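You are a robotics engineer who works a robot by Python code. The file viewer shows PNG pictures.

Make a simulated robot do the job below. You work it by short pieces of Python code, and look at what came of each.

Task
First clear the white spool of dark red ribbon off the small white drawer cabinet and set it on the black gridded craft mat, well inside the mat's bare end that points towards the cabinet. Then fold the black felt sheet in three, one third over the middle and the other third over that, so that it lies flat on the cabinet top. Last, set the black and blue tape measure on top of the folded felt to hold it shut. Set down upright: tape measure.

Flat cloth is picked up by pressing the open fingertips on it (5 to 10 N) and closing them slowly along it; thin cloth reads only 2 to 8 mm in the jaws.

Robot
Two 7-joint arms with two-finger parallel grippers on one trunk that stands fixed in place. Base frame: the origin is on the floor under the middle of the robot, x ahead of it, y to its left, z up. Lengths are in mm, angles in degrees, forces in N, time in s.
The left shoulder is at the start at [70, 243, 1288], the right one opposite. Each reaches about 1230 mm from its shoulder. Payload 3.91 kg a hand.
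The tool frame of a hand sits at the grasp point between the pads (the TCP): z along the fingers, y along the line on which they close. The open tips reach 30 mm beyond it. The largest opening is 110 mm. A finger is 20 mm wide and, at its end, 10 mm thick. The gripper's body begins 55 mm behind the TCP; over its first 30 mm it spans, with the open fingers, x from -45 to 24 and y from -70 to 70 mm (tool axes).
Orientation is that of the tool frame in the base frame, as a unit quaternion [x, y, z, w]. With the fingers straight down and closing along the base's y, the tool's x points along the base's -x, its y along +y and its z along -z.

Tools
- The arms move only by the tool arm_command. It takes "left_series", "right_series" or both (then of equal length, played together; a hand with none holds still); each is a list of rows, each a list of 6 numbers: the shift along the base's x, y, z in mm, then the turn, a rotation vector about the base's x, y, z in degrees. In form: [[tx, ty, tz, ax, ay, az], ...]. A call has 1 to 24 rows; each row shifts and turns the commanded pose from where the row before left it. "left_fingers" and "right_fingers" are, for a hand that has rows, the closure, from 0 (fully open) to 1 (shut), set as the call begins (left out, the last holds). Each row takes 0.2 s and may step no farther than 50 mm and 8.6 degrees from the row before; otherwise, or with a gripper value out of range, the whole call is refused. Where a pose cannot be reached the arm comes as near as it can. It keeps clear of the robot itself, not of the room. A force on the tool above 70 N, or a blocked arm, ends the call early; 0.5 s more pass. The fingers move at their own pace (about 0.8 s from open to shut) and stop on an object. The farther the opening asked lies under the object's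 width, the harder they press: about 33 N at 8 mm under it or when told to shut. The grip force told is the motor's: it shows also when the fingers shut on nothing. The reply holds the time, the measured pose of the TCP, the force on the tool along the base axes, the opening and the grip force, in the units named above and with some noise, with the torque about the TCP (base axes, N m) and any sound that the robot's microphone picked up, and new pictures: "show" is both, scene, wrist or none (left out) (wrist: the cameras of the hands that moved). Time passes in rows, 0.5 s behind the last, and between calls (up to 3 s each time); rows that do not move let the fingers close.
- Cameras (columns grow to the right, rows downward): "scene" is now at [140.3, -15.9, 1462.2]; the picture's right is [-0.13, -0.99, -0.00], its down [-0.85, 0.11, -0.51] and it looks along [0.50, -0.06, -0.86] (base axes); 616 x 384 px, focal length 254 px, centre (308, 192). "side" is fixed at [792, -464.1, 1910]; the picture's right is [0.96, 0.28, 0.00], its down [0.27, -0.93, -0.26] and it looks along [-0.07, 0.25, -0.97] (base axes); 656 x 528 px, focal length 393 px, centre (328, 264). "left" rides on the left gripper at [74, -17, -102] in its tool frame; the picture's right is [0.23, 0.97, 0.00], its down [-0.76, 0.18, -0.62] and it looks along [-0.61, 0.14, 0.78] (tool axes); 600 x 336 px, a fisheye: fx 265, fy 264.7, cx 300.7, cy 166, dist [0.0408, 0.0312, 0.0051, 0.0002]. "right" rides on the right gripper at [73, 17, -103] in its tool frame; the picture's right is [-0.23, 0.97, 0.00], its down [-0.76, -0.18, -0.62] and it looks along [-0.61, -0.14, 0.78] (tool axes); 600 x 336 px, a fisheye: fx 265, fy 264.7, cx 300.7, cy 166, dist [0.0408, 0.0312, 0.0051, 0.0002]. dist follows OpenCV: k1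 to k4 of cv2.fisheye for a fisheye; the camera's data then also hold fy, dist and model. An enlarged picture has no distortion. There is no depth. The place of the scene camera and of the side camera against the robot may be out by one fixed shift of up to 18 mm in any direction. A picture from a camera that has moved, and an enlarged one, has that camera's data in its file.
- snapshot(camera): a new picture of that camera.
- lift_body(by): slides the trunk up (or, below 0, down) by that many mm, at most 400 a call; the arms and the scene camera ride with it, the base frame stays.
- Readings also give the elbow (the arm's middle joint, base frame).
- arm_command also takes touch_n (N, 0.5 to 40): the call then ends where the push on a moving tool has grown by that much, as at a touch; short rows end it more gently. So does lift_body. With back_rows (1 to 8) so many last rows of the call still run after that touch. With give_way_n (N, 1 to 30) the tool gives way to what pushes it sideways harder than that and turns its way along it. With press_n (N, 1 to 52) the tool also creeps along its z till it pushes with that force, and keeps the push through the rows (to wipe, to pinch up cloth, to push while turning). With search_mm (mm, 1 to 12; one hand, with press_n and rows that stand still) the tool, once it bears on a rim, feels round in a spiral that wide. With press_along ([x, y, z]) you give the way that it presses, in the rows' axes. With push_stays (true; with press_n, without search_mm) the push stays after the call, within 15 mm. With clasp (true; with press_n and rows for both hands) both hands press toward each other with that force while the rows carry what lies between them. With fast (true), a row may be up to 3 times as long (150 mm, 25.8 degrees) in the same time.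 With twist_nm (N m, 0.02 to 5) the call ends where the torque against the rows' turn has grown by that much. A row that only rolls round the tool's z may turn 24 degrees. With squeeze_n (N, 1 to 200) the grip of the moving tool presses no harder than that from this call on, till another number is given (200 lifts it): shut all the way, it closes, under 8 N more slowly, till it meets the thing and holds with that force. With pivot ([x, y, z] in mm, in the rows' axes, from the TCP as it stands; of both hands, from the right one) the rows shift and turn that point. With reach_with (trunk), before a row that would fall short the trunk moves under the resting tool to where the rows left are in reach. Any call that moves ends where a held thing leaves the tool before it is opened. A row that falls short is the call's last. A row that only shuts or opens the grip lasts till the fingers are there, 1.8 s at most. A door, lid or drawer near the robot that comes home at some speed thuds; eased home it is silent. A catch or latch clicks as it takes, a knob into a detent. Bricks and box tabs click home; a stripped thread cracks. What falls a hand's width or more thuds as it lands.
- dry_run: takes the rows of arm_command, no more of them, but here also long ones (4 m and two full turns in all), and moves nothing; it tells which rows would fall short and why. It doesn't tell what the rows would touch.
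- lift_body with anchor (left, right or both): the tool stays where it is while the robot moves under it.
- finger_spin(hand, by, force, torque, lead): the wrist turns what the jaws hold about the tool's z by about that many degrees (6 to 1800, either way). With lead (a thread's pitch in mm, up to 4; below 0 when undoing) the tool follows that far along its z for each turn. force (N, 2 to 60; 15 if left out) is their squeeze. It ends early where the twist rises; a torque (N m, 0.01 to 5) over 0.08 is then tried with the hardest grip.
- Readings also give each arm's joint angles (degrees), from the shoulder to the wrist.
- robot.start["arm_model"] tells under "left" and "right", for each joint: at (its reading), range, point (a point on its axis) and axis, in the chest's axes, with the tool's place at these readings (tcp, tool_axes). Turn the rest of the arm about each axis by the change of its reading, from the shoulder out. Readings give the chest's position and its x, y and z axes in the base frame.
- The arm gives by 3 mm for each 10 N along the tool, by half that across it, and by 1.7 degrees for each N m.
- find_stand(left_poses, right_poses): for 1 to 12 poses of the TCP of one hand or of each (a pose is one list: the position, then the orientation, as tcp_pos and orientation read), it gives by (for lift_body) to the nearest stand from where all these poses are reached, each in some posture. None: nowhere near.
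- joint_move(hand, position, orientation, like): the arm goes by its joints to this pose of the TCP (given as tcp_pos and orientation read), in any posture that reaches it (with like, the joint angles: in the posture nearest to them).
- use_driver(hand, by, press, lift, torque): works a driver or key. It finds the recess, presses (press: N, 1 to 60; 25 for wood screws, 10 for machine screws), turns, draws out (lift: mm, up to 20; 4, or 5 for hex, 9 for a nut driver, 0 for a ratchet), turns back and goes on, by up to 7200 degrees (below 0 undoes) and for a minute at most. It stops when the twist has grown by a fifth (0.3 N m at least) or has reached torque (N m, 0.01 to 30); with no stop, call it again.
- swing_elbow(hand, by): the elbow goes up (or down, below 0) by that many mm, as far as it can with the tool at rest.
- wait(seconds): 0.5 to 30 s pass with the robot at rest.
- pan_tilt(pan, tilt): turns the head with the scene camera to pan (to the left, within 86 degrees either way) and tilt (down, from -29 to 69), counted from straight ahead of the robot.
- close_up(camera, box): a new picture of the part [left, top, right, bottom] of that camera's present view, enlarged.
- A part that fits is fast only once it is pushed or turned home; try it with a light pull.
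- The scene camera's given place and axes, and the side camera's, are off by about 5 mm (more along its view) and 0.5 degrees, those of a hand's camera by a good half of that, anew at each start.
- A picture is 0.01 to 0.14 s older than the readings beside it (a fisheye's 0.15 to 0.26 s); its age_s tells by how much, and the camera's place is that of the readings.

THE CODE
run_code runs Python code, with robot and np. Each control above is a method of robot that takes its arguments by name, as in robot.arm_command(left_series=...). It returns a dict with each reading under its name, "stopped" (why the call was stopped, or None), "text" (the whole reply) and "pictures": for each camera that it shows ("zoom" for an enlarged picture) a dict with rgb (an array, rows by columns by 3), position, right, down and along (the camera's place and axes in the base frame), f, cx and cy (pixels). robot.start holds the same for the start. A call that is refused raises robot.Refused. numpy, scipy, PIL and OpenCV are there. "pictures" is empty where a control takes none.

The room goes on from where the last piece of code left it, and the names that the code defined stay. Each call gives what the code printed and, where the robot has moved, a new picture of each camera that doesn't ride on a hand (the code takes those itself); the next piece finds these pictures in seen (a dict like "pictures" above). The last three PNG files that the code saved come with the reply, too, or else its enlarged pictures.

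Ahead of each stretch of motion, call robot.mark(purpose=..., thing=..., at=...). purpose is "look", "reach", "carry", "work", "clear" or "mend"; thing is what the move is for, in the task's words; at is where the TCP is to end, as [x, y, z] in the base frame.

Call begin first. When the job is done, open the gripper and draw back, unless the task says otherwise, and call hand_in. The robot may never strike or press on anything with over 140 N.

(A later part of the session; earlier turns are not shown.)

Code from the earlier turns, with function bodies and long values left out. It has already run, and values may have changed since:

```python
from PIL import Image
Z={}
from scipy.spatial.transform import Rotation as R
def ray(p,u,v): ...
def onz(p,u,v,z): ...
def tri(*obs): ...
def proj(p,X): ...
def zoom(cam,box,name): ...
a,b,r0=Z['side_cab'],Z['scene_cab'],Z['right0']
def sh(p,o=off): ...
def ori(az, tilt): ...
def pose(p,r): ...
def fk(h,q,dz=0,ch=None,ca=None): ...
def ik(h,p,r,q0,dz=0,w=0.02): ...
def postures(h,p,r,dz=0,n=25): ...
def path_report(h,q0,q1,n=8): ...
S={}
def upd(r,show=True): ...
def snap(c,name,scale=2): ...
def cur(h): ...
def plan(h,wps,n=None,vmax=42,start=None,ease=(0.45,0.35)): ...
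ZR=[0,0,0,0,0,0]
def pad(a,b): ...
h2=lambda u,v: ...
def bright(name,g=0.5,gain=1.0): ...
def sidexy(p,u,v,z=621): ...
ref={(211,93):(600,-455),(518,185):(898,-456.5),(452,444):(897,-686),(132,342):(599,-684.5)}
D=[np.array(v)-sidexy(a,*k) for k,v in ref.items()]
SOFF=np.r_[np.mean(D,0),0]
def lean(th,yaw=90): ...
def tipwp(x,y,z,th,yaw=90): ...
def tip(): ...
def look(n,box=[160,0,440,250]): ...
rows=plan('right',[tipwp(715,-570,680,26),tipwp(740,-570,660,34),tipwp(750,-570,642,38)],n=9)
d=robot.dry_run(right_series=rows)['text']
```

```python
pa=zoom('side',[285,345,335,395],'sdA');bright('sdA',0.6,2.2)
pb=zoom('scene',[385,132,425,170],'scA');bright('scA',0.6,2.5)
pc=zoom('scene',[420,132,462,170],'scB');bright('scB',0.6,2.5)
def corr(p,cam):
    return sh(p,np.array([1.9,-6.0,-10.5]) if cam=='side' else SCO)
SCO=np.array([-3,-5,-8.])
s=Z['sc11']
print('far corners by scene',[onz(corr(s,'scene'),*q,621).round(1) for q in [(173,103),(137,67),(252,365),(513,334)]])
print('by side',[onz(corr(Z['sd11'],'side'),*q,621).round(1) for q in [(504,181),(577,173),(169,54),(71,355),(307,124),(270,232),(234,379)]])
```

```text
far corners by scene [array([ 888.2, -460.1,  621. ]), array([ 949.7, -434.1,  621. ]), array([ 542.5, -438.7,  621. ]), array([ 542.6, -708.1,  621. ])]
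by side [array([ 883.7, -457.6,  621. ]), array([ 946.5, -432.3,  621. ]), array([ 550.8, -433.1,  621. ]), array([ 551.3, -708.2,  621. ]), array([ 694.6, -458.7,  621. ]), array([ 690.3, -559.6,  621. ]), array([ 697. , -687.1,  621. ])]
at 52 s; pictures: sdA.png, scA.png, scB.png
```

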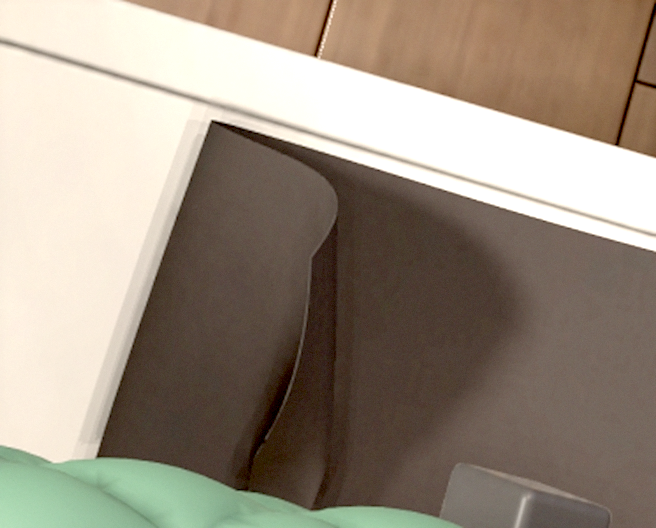

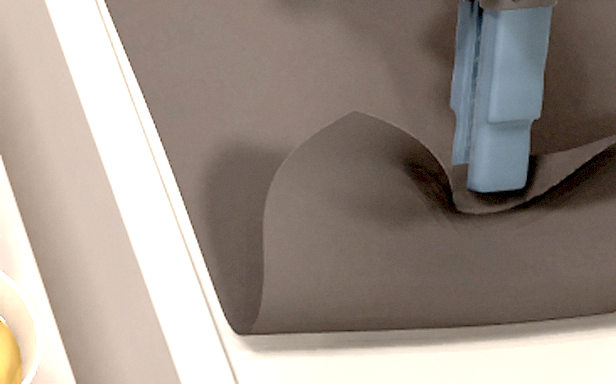

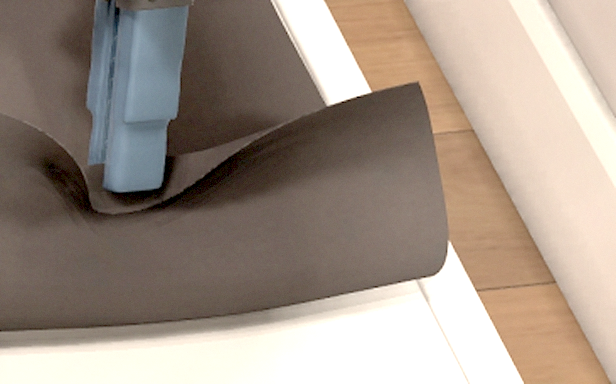

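```python
rows=[[0.5,0,1,0,0,0],[1,0,2,0,0,0]]+plan('right',[tipwp(775,-570,665,33),tipwp(812,-570,695,18),tipwp(850,-570,700,0)],n=10,start=(cur('right')[0]+[1.5,0,3],cur('right')[1]))
d=robot.dry_run(right_series=rows)['text'];print(d)
if 'every row' in d:
    robot.mark(purpose='clear',thing='black felt sheet',at=[850,-570,730])
    r=upd(robot.arm_command(right_series=rows,right_fingers=0.63));print(tip())
    look('12')
```

```text
every row is in reach
t 55.2 stopped None
left [539.5, 371.5, 879.5] [0.003, 1.0, -0.004, 0.0] [0.3, -0.3, -0.1] 109.9 0.0 [62.5, 74.2, -87.2, 127.9, 68.9, -75.5, 55.7] [231.7, 752.6, 1206.7]
right [849.8, -569.6, 731.2] [0.708, -0.706, 0.002, 0.001] [0.2, 0.0, -0.9] 40.3 0.1 [56.6, 51.9, -75.1, 66.2, 75.6, -70.6, -76.0] [377.0, -645.5, 1096.0]
{"right joints allow a turn about the tool's z of": [250.0, -90.0], 'chest position': [11.4, -0.4, 1290.3]}
[ 849.8 -569.7  701.2]
at 55 s; pictures: scene, side, sc12.png, sd12.png, r12.png
```

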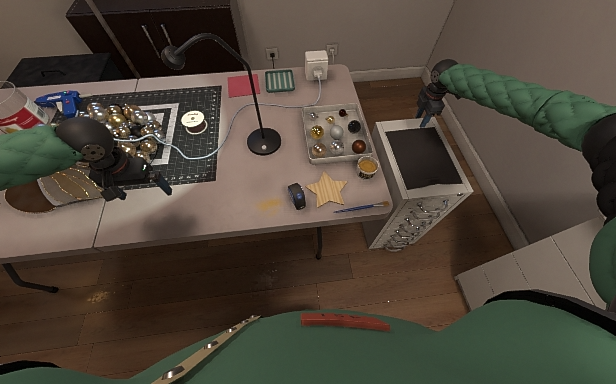

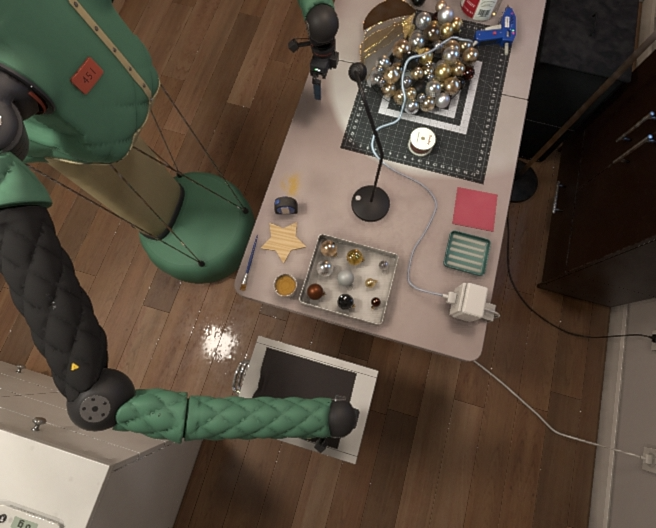

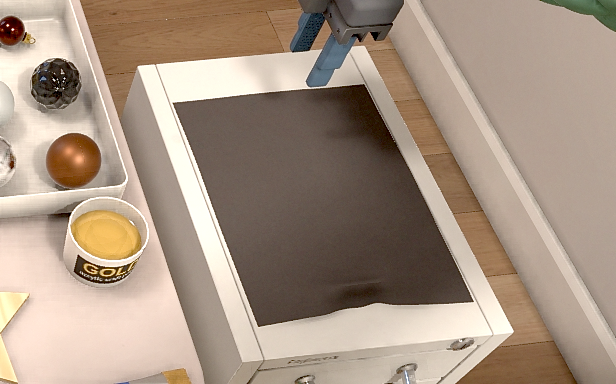

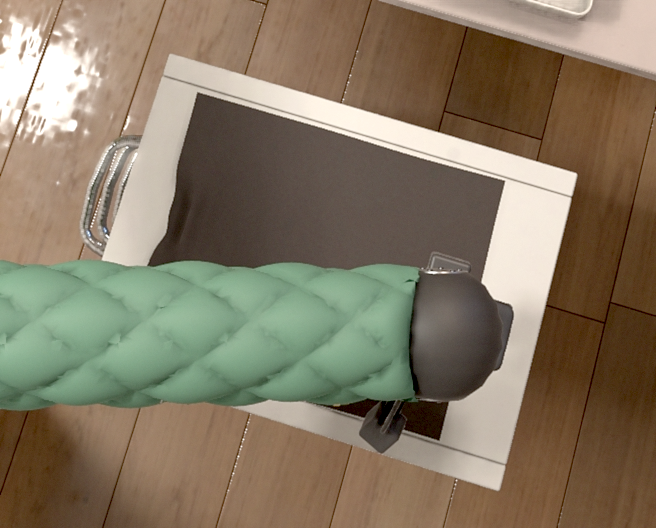

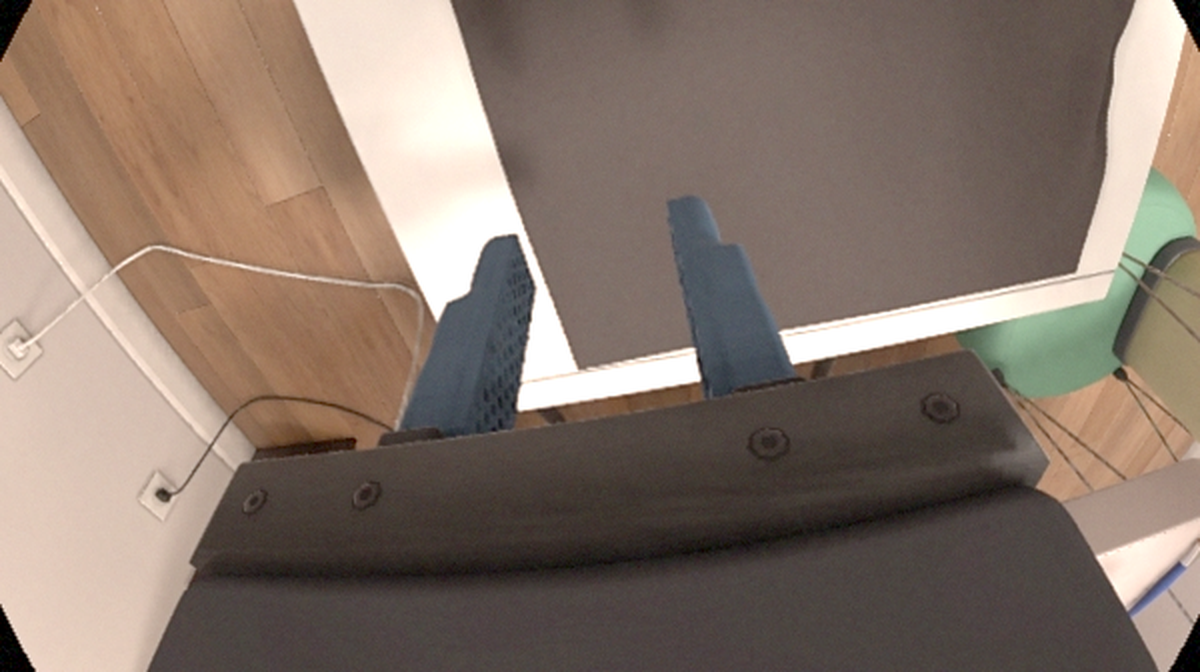

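```python
zoom('scene',[395,150,470,195],'scC');bright('scC',0.7,3.0)
zoom('right',[420,0,600,170],'rC');bright('rC',0.7,3.5)
zoom('side',[245,340,315,400],'sdC');bright('sdC',0.7,3.0)
A=corr(Z['sdA'],'side');B=corr(Z['scA'],'scene')
cs=np.array([(232,325),(245,335),(258,325),(263,290),(263,230),(268,190),(285,160),(320,132),(355,112)],float)
sdp=np.array([(212,121),(250,140),(300,163),(330,182),(337,210),(325,240),(312,260)],float)
dense=np.concatenate([np.linspace(sdp[i],sdp[i+1],12) for i in range(len(sdp)-1)])
for q in cs:
    print(q,min((tri((B,*q),(A,*l))[::-1] for l in dense),key=lambda r:r[0][0]))
print('corner',tri((B,355,112),(A,312,260)))
```

```text
[232. 325.] ([0.1, 0.1], array([ 709.1, -461.1,  620. ]))
[245. 335.] ([0.0, 0.0], array([ 695.9, -458.8,  631.2]))
[258. 325.] ([1.2, 1.2], array([ 733.1, -490.5,  583.6]))
[263. 290.] ([0.1, 0.1], array([ 699. , -459.2,  656.3]))
[263. 230.] ([0.1, 0.1], array([ 739.1, -477.2,  641.1]))
[268. 190.] ([0.0, 0.0], array([ 739. , -470.6,  667.2]))
[285. 160.] ([0.1, 0.1], array([ 728.3, -463.5,  698.7]))
[320. 132.] ([0.1, 0.1], array([ 714.2, -461.4,  731.2]))
[355. 112.] ([1.5, 1.5], array([ 738.8, -488.8,  711.2]))
corner (array([ 738.8, -488.8,  711.2]), [1.5, 1.5])
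at 55 s; pictures: scC.png, rC.png, sdC.png
```

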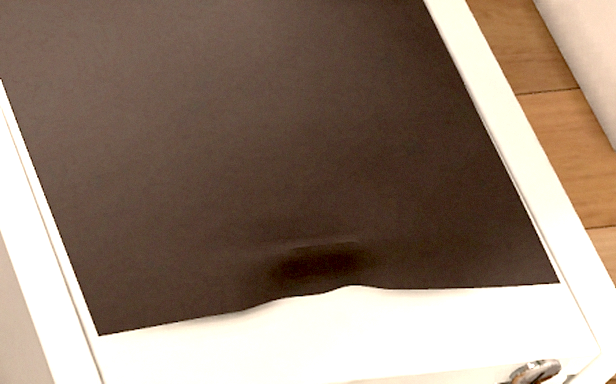

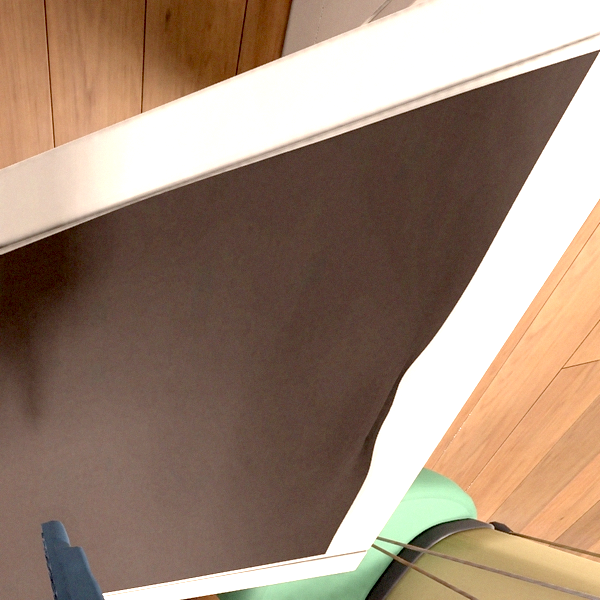

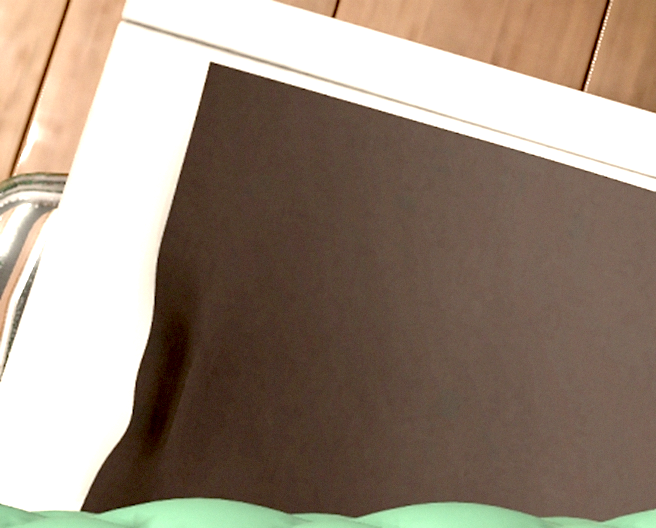

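```python
C=corr(Z['sdC'],'side')
print([onz(C,*q,621).round(1) for q in [(210,62),(156,290),(148,340),(133,410),(82,510)]],[onz(C,*q,631).round(1) for q in [(195,345),(165,450)]])
rows=plan('right',[((760,-570,722),ori(90,0)),((640,-570,700),ori(90,0)),((616,-570,672),ori(90,0)),((615,-570,655),ori(90,0))],vmax=40)
robot.mark(purpose='mend',thing='black felt sheet',at=[615,-570,651])
r=upd(robot.arm_command(right_series=rows));print(tip())
look('13')
```

```text
[array([ 587.3, -459.2,  621. ]), array([ 593.8, -540.1,  621. ]), array([ 596.5, -557.1,  621. ]), array([ 598.9, -581. ,  621. ]), array([ 592.5, -617.7,  621. ])] [array([ 614.5, -553.4,  631. ]), array([ 615.5, -589.8,  631. ])]
t 57.9 stopped None
left [539.5, 371.1, 879.7] [0.003, 1.0, -0.004, 0.0] [-1.1, 0.5, 0.0] 109.9 0.1 [62.5, 74.1, -87.2, 127.7, 69.0, -75.6, 55.6] [232.1, 753.6, 1205.5]
right [614.4, -570.0, 654.7] [0.708, -0.706, 0.0, -0.002] [-0.5, -0.3, -0.6] 40.3 0.0 [42.6, 69.3, -79.4, 93.2, 69.7, -57.0, -61.7] [227.2, -738.4, 1125.7]
{"right joints allow a turn about the tool's z of": [240.0, -110.0], 'chest position': [8.3, -0.7, 1288.3]}
[ 614.5 -569.9  624.7]
at 58 s; pictures: scene, side, sc13.png, sd13.png, r13.png
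```

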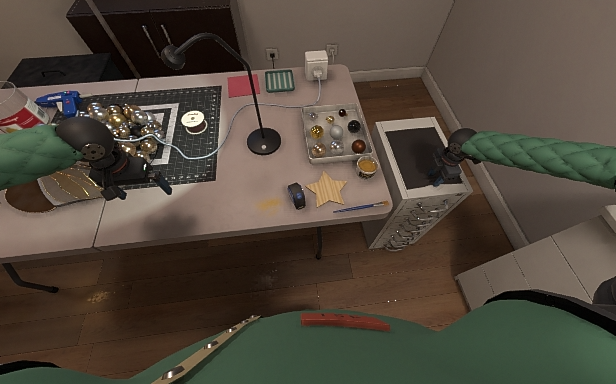

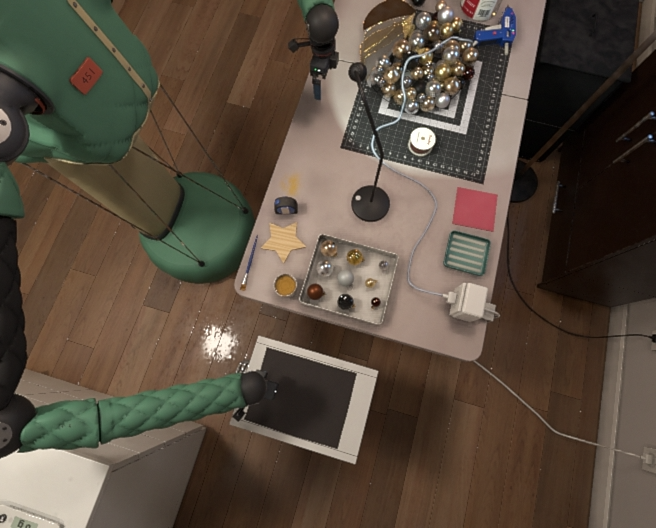

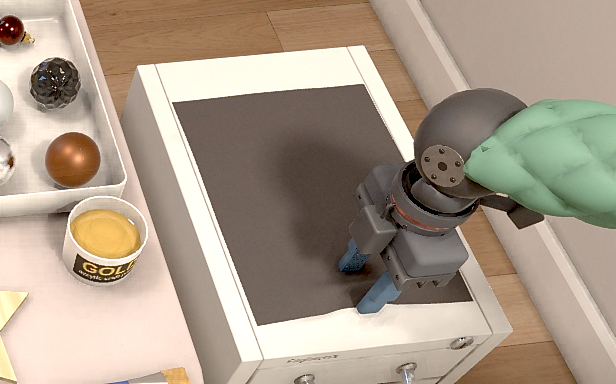

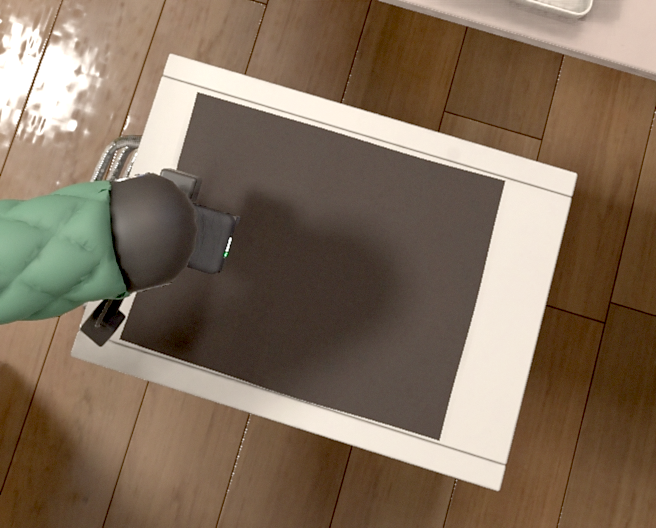

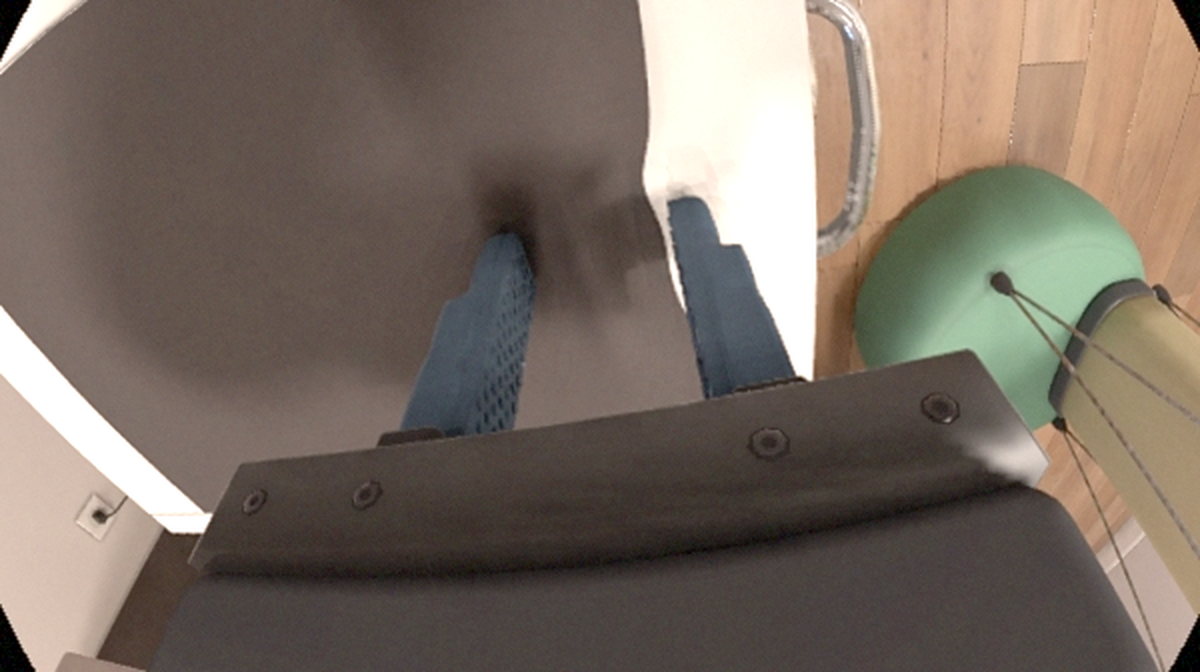

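```python
r=upd(robot.arm_command(right_series=[[0,0,-3,0,0,0]]+[ZR]*3,press_n=6,push_stays=True),False);print(S['right_tcp_pos'],S['right_force'])
r=upd(robot.arm_command(right_series=[ZR]*6,press_n=6,right_fingers=1.0,squeeze_n=7.5));print(tip())
look('14')
zoom('right',[235,50,355,200],'r14z');bright('r14z',0.6,3)
```

```text
[616.2, -571.0, 651.6] [-0.5, 0.4, 6.8]
t 62.5 stopped None
left [539.3, 371.5, 879.6] [0.003, 1.0, -0.004, 0.0] [0.5, 0.7, -0.5] 109.9 0.1 [62.5, 74.1, -87.2, 127.7, 69.1, -75.6, 55.6] [233.3, 751.4, 1206.1]
right [616.3, -571.0, 652.0] [0.708, -0.707, 0.0, -0.001] [-1.0, 0.2, 5.6] 9.6 5.0 [42.5, 69.0, -79.3, 92.7, 69.9, -57.0, -62.0] [228.1, -734.7, 1124.8]
{"right joints allow a turn about the tool's z of": [240.0, -110.0], 'chest position': [7.4, -0.0, 1289.7]}
[ 616.3 -571.   622. ]
at 63 s; pictures: scene, side, sd14.png, r14.png, r14z.png
```

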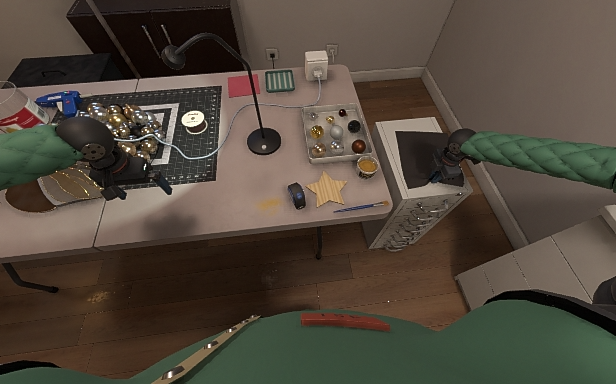

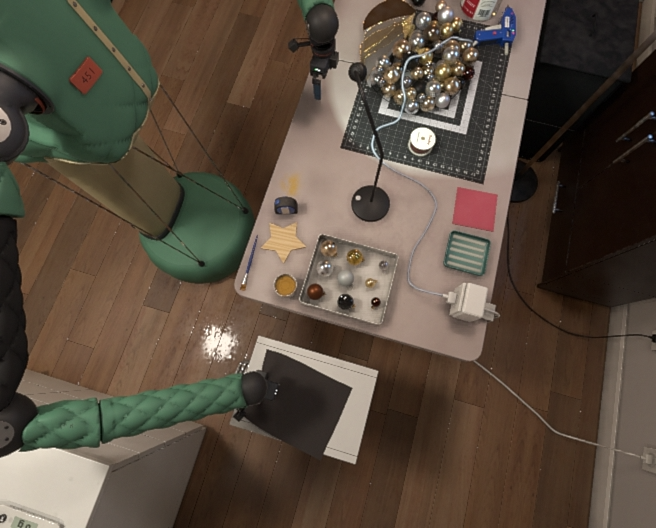

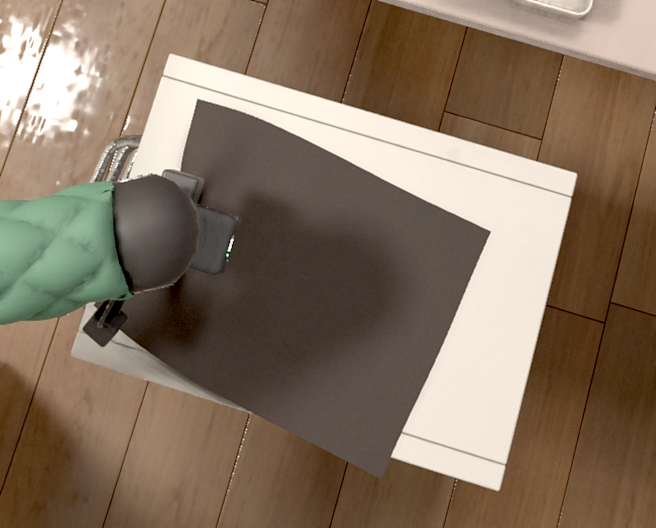

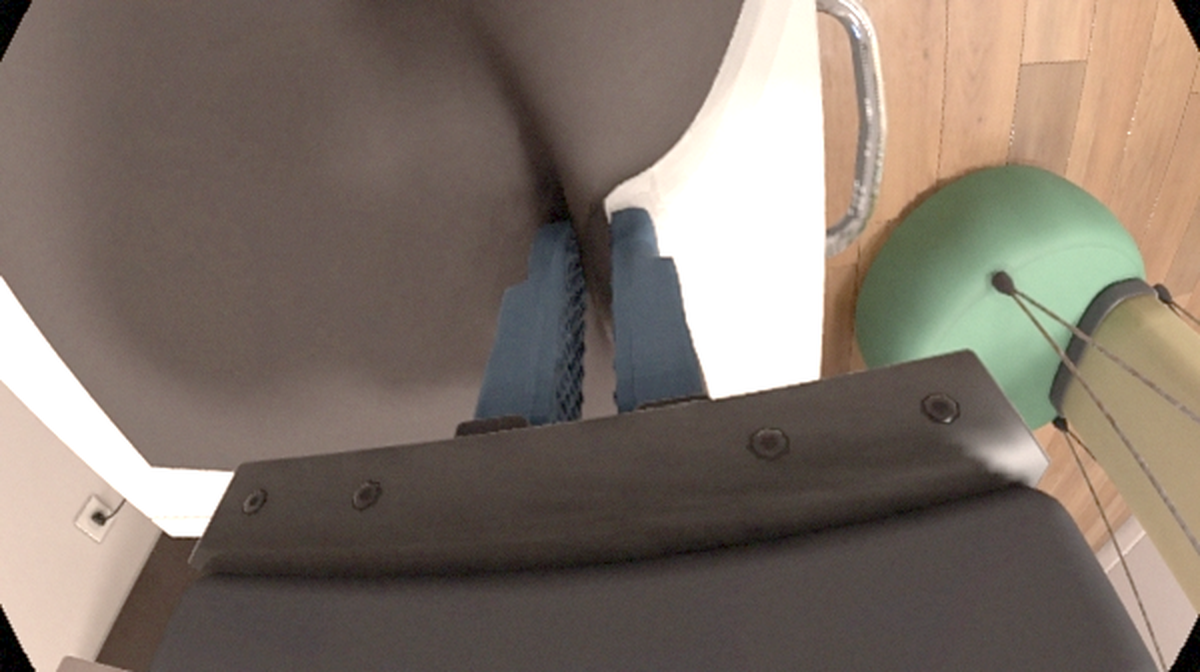

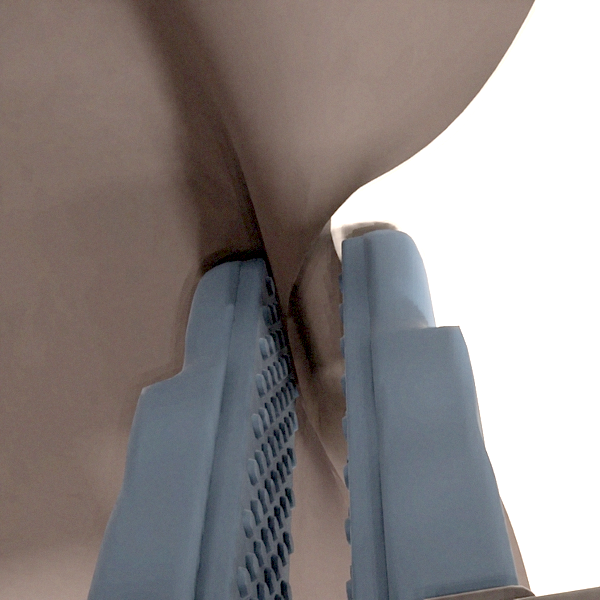

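```python
def felt_side(name,pts,z=621): return [onz(corr(Z[name],'side'),*q,z).round(1)[:2] for q in pts]
c=felt_side('sd14',[(197,99),(491,232),(381,478)]);print(c,np.degrees(np.arctan2(*(c[1]-c[2])[::-1]))-90)
rows=[ZR,[0,0,1.5,0,0,0],[0,0,1.5,0,0,1.5],[0,0,1,0,0,3],[0,0,1,0,0,3],[0,0,0,0,0,1.5]]
r=upd(robot.arm_command(right_series=rows,squeeze_n=16));print(tip())
look('15')
```

```text
[array([ 589.2, -465.2]), array([ 883.9, -504.2]), array([ 844.8, -728.2])] -9.901425217524235
t 64.0 stopped None
left [539.4, 371.1, 879.8] [0.003, 1.0, -0.004, 0.0] [-0.8, -0.6, 0.1] 109.9 0.1 [62.5, 74.1, -87.1, 127.7, 69.1, -75.6, 55.6] [233.3, 751.4, 1206.1]
right [616.0, -571.5, 655.8] [0.759, -0.65, 0.0, -0.005] [0.6, 0.5, 1.9] 2.4 13.7 [42.8, 69.4, -79.5, 93.2, 70.1, -56.9, -70.7] [225.3, -732.2, 1128.9]
{"right joints allow a turn about the tool's z of": [250.0, -100.0], 'chest position': [7.8, -0.4, 1289.6]}
[ 616.2 -571.3  625.8]
at 64 s; pictures: scene, side, sc15.png, sd15.png, r15.png
```

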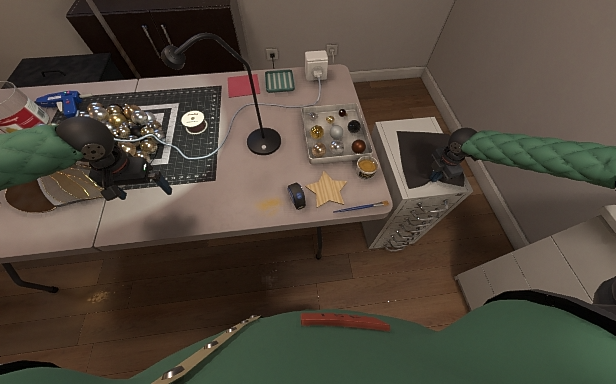

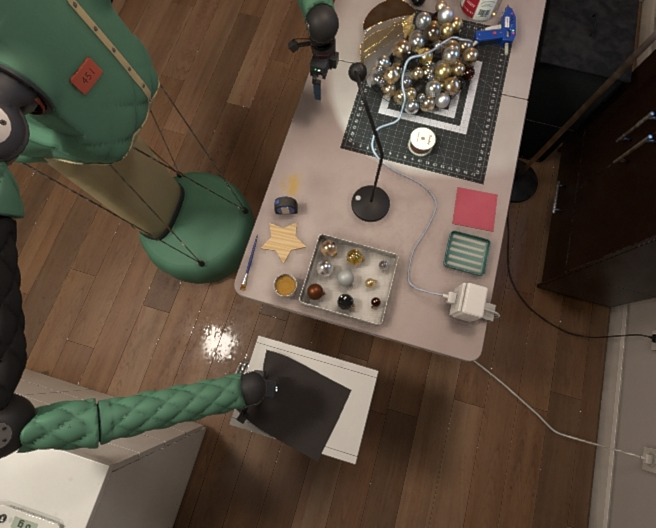

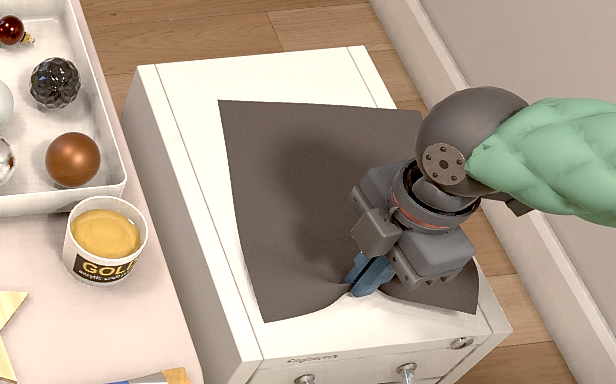

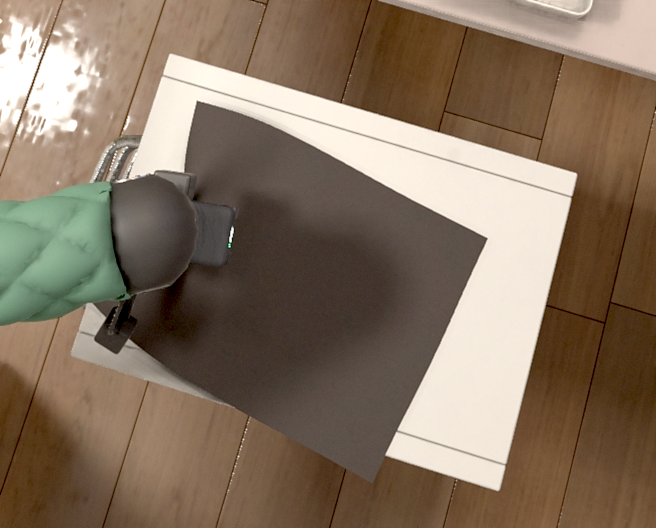

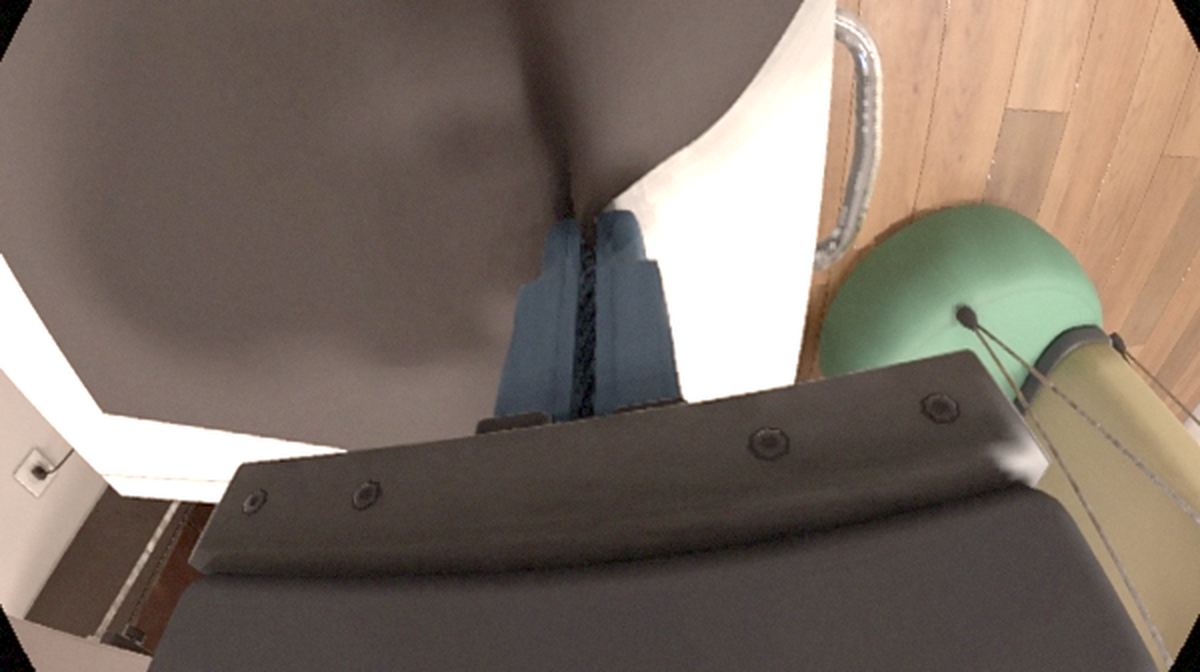

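```python
c=felt_side('sd15',[(197,101),(487,239),(373,484),(330,156),(420,205),(200,386),(300,443)]);print(c)
psi=np.degrees(np.arctan2(*(c[1]-c[2])[::-1]))-90;print(psi,np.degrees(np.arctan2(*(c[1]-c[3])[::-1])),np.degrees(np.arctan2(*(c[6]-c[5])[::-1])))
psi=-11.3
u=np.array([np.cos(np.radians(psi)),np.sin(np.radians(psi))]);v=np.array([-u[1],u[0]])
fm=c[1]-v*114.5;n0=fm-298*u;t=tip()[:2];print('far mid',fm,'near flat',n0,'tip s,lat',(t-n0)@u,(t-n0)@v)
def fw(s,lat,z,th,yaw,O=None):
    O=n0 if O is None else O
    r=R.from_rotvec(np.r_[v,0]*np.radians(th))*ori(yaw,0);xy=O+u*s+v*lat
    return (np.array([xy[0],xy[1],z])-30*r.apply([0,0,1]),r)
lat=(t-n0)@v
rows=plan('right',[fw(44,lat,655,0,94),fw(75,lat,700,6,88),fw(130,lat,718,14,84)],n=9)
print(robot.dry_run(right_series=rows)['text'])
```

```text
[array([ 589.7, -467. ]), array([ 881.9, -511. ]), array([ 839.5, -734.7]), array([ 723.5, -480.4]), array([ 815.2, -499.3]), array([ 669.9, -700.9]), array([ 768.7, -720.9])]
-10.732502958437394 -10.933816785755797 -11.443696696782608
far mid [ 859.46416648 -623.2803784 ] near flat [ 567.24099824 -564.88842742] tip s,lat 49.266237721988766 3.3060455644023587
every row is in reach
at 64 s; pictures: scene, side
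```

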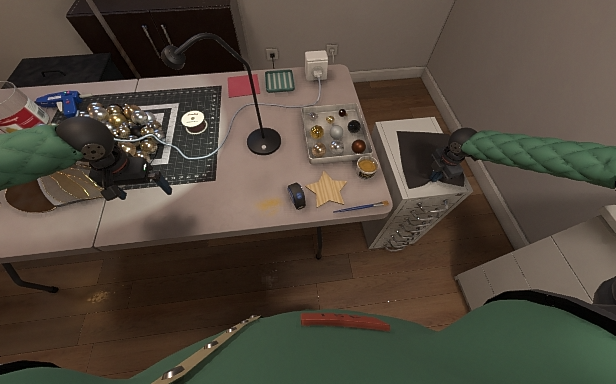

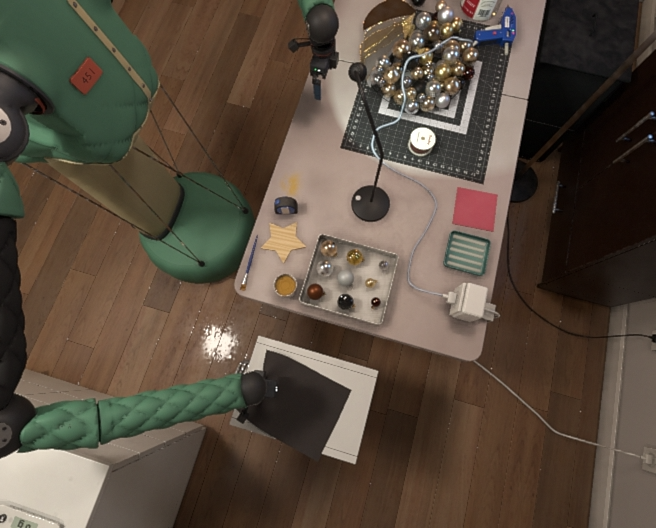

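```python
rows=plan('right',[fw(53,3,655,0,94),fw(85,3,695,6,88),fw(140,3,710,14,84),fw(200,3,688,20,82),fw(238,3,646,23,82)],n=17)
d=robot.dry_run(right_series=rows)['text'];print(d)
if 'every row' in d:
    robot.mark(purpose='work',thing='black felt sheet',at=[812,-611,674])
    r=upd(robot.arm_command(right_series=rows));print(tip())
    look('16')
```

```text
every row is in reach
t 67.7 stopped None
left [539.3, 371.6, 879.6] [0.003, 1.0, -0.004, 0.0] [0.0, -0.7, 0.2] 109.9 0.1 [62.6, 74.4, -87.0, 128.2, 69.1, -75.8, 55.7] [230.9, 755.6, 1204.0]
right [812.6, -610.1, 671.3] [-0.643, 0.74, 0.158, -0.122] [-0.8, -0.2, 0.4] 2.5 13.3 [56.5, 43.2, -75.9, 43.8, 84.2, -88.4, -83.2] [421.4, -587.0, 1064.5]
{"right joints allow a turn about the tool's z of": [250.0, -80.0], 'chest position': [11.0, 1.5, 1285.9]}
[ 801.1 -607.8  643.7]
at 68 s; pictures: scene, side, sc16.png, sd16.png, r16.png
```

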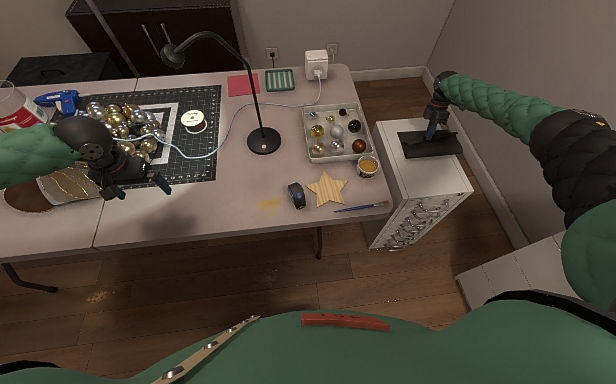

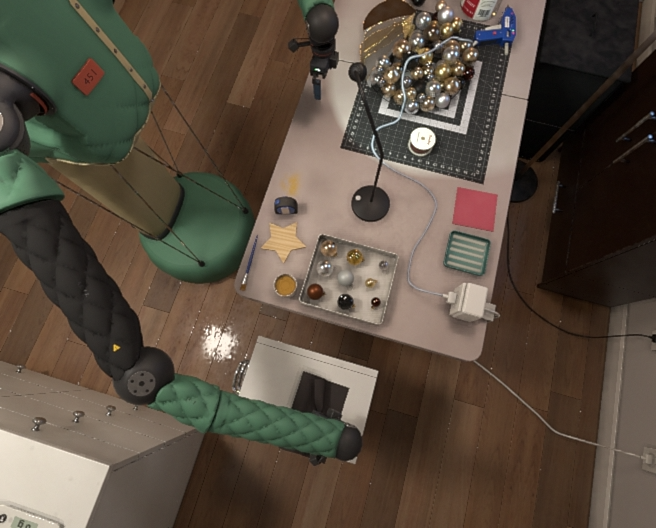

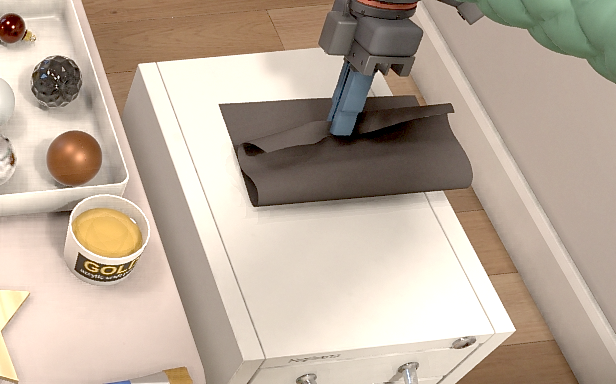

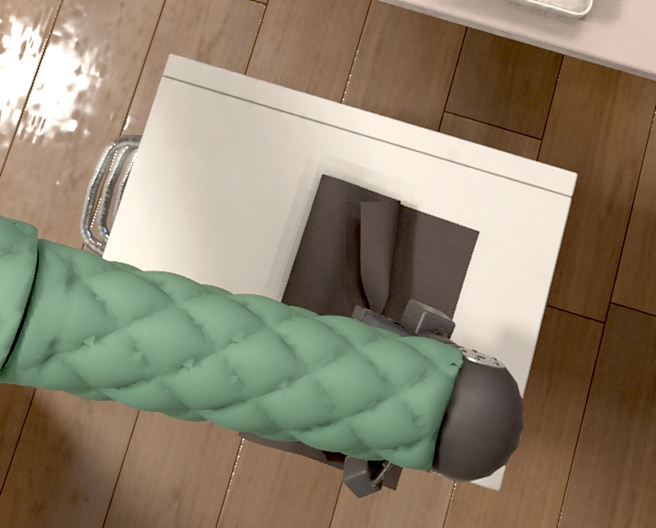

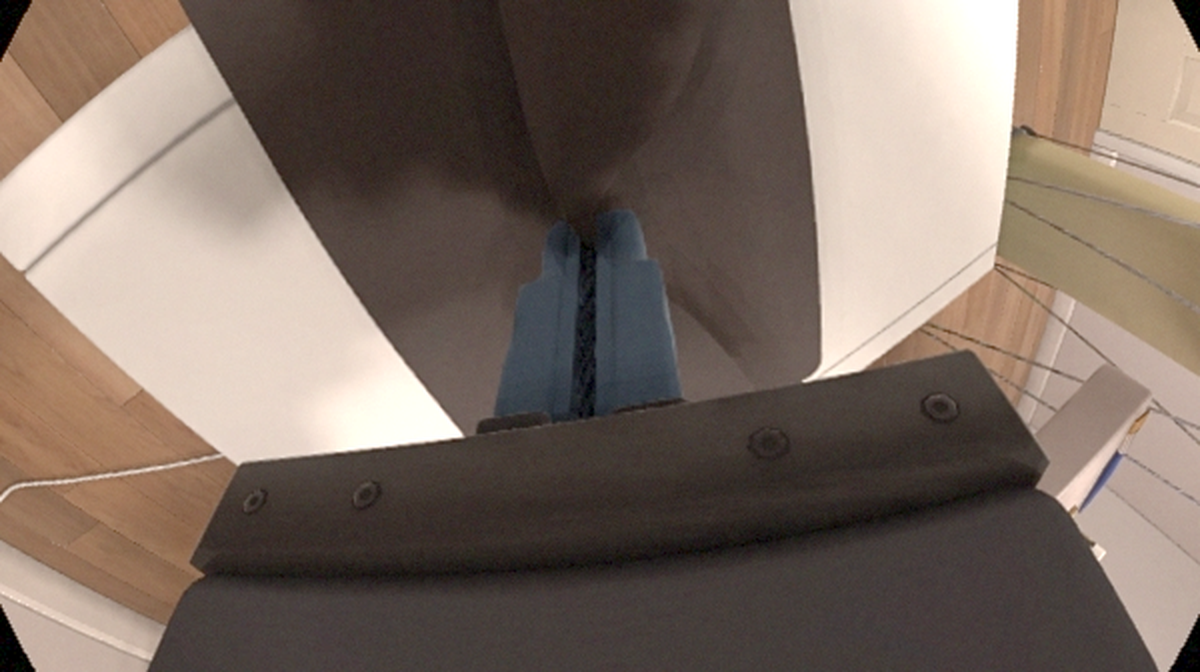

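```python
rows=[[0,0,1,0,0,0],[0.5,0,3,0,0,0]]+plan('right',[fw(247,3,663,19,82),fw(280,3,668,10,82),fw(325,3,676,0,82)],n=11,start=(cur('right')[0]+[.5,0,4],cur('right')[1]))
d=robot.dry_run(right_series=rows)['text'];print(d)
if 'every row' in d:
    robot.mark(purpose='clear',thing='black felt sheet',at=[886,-626,706])
    r=upd(robot.arm_command(right_series=rows,right_fingers=0.63));print(tip())
    look('17')
```

```text
every row is in reach
t 71.6 stopped None
left [539.3, 371.5, 879.6] [0.003, 1.0, -0.004, 0.0] [1.0, 0.2, -0.2] 109.9 0.1 [62.5, 74.3, -87.1, 128.0, 69.0, -75.6, 55.7] [227.5, 751.4, 1204.4]
right [885.3, -625.5, 705.9] [-0.657, 0.754, 0.003, -0.003] [-0.3, -0.8, -0.5] 40.4 0.1 [57.5, 46.4, -73.6, 49.9, 78.0, -70.0, -79.7] [412.8, -607.2, 1081.0]
{"right joints allow a turn about the tool's z of": [250.0, -90.0], 'chest position': [11.2, 0.1, 1287.9]}
[ 885.  -625.5  675.9]
at 72 s; pictures: scene, side, sc17.png, sd17.png, r17.png
```

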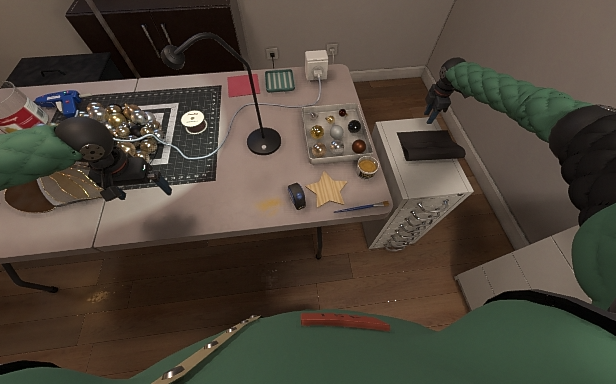

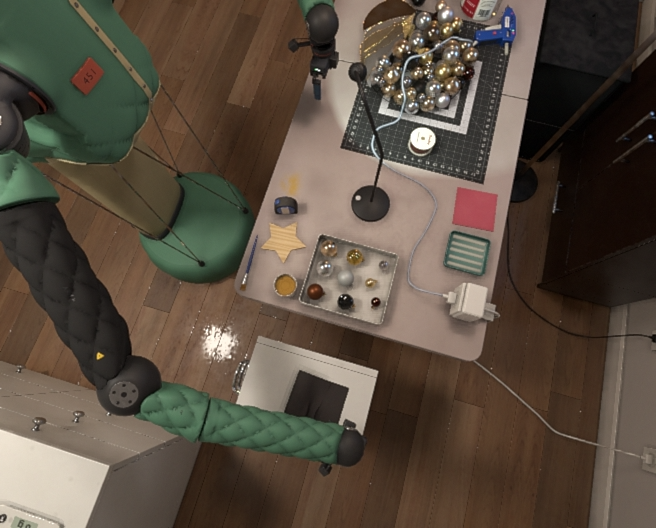

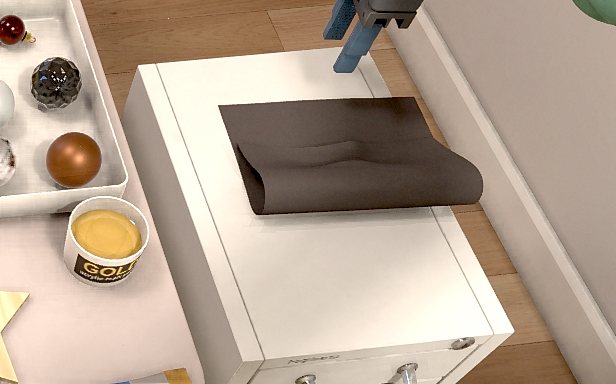

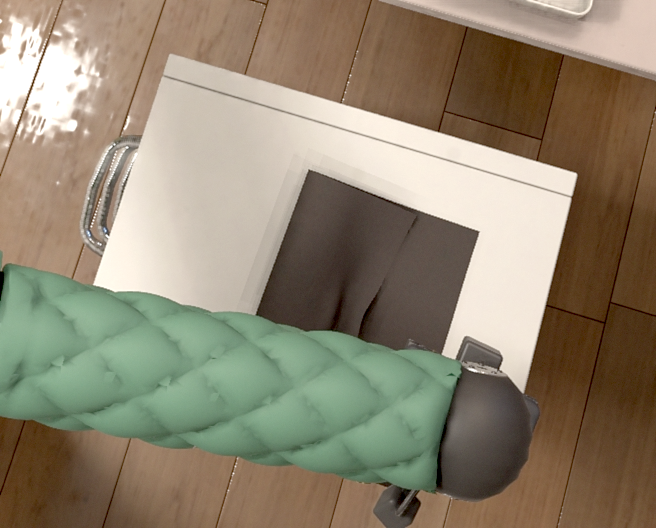

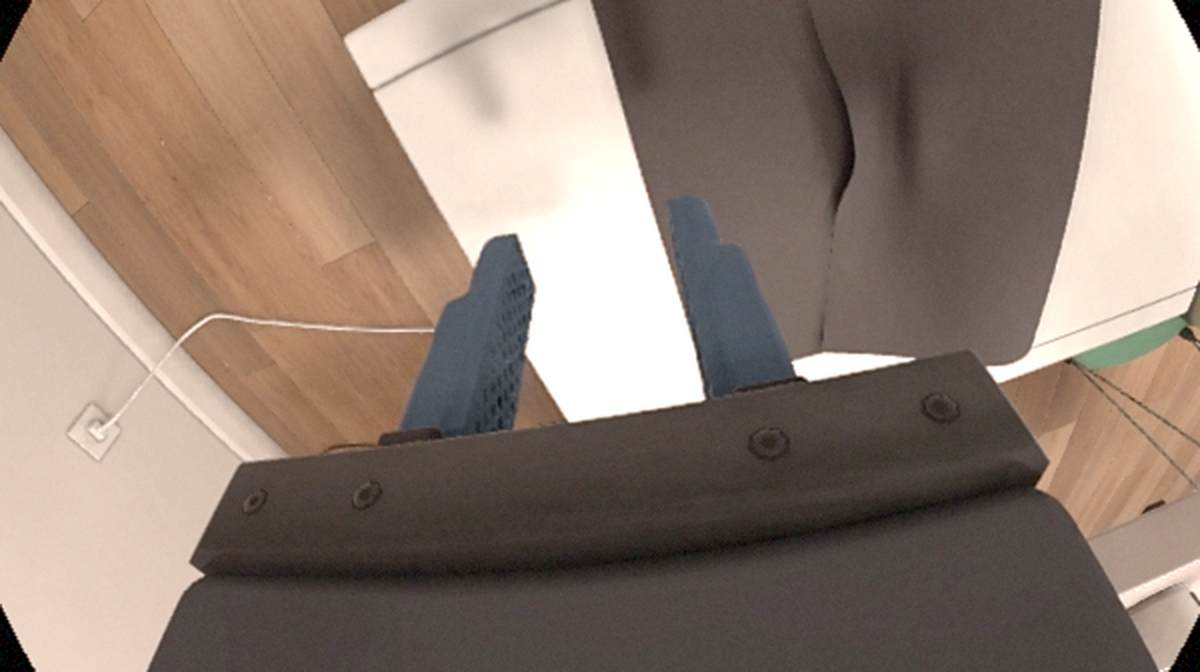

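```python
zoom('scene',[395,127,435,165],'scD');bright('scD',0.65,3.0)
zoom('scene',[430,127,472,165],'scE');bright('scE',0.65,3.0)
zoom('right',[380,100,540,200],'rD');bright('rD',0.65,3.0)
c=felt_side('sd17',[(308,170),(418,214),(479,232),(258,315),(442,350),(361,332)]);print(c)
print(np.linalg.norm(c[1]-c[0]),np.linalg.norm(c[2]-c[0]))
r17=Z['r17'];print([onz(r17,*h2(*q),623).round(1) for q in [(592,0),(648,200),(700,385),(806,0),(853,150),(823,350)]])
```

```text
[array([ 707.6, -497.9]), array([ 815.6, -507.4]), array([ 873.4, -507.2]), array([ 701.3, -630.4]), array([ 867.9, -613.2]), array([ 794.2, -618.6])]
108.41701895920215 166.0606214609592
[array([ 864.1, -687.7,  623. ]), array([ 871., -612.,  623.]), array([ 877.2, -509.4,  623. ]), array([ 795.9, -665.9,  623. ]), array([ 788.7, -606.4,  623. ]), array([ 813.8, -508.5,  623. ])]
at 72 s; pictures: scD.png, scE.png, rD.png
```

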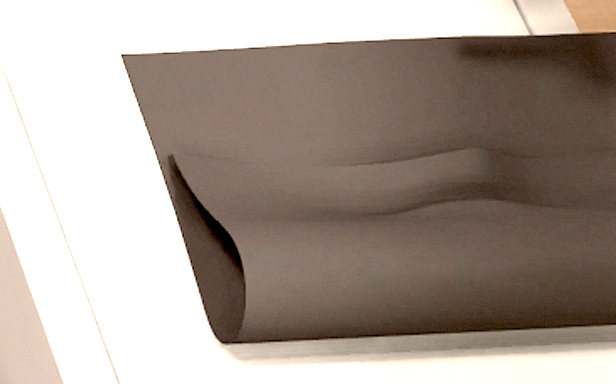

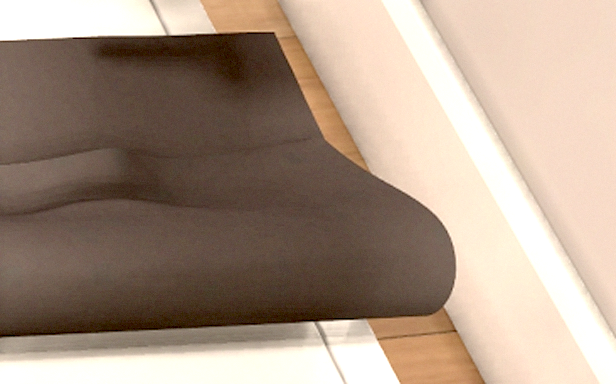

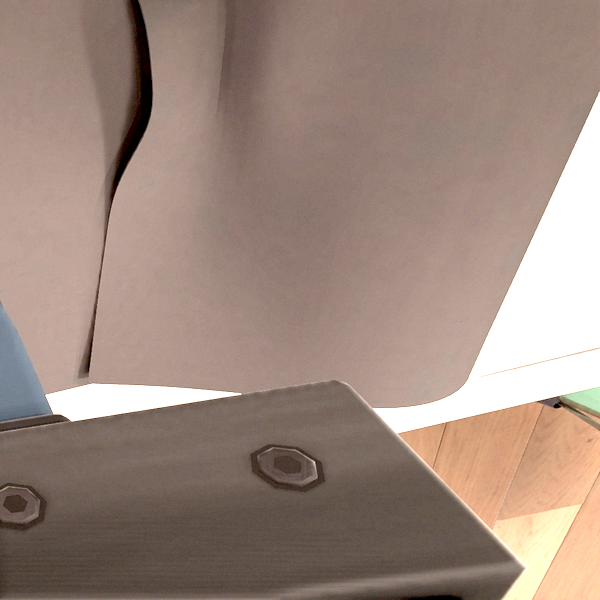

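```python
rows=plan('right',[((860,-623,728),ori(66,0)),((775,-617,735),ori(18,0)),((735,-614,712),ori(-4,0))],vmax=40)
d=robot.dry_run(right_series=rows)['text'];print(len(rows),d)
if 'every row' in d:
    robot.mark(purpose='reach',thing='black felt sheet',at=[735,-614,690])
    r=upd(robot.arm_command(right_series=rows,right_fingers=0.0));print(tip())
    look('18')
```

```text
13 every row is in reach
t 75.3 stopped None
left [539.4, 371.1, 879.7] [0.003, 1.0, -0.004, 0.0] [0.2, -0.3, 0.2] 109.9 0.0 [62.5, 74.2, -87.0, 127.9, 69.1, -75.7, 55.6] [234.4, 754.7, 1204.7]
right [735.2, -612.8, 712.1] [0.035, 0.999, -0.004, -0.002] [0.0, 0.3, 0.0] 110.1 0.0 [47.8, 63.1, -71.9, 79.8, 74.4, -67.2, 20.9] [281.4, -708.8, 1113.9]
{"right joints allow a turn about the tool's z of": [150.0, -190.0], 'chest position': [9.0, -0.8, 1285.9]}
[ 735.1 -613.   682.1]
at 75 s; pictures: scene, side, sc18.png, sd18.png, r18.png
```

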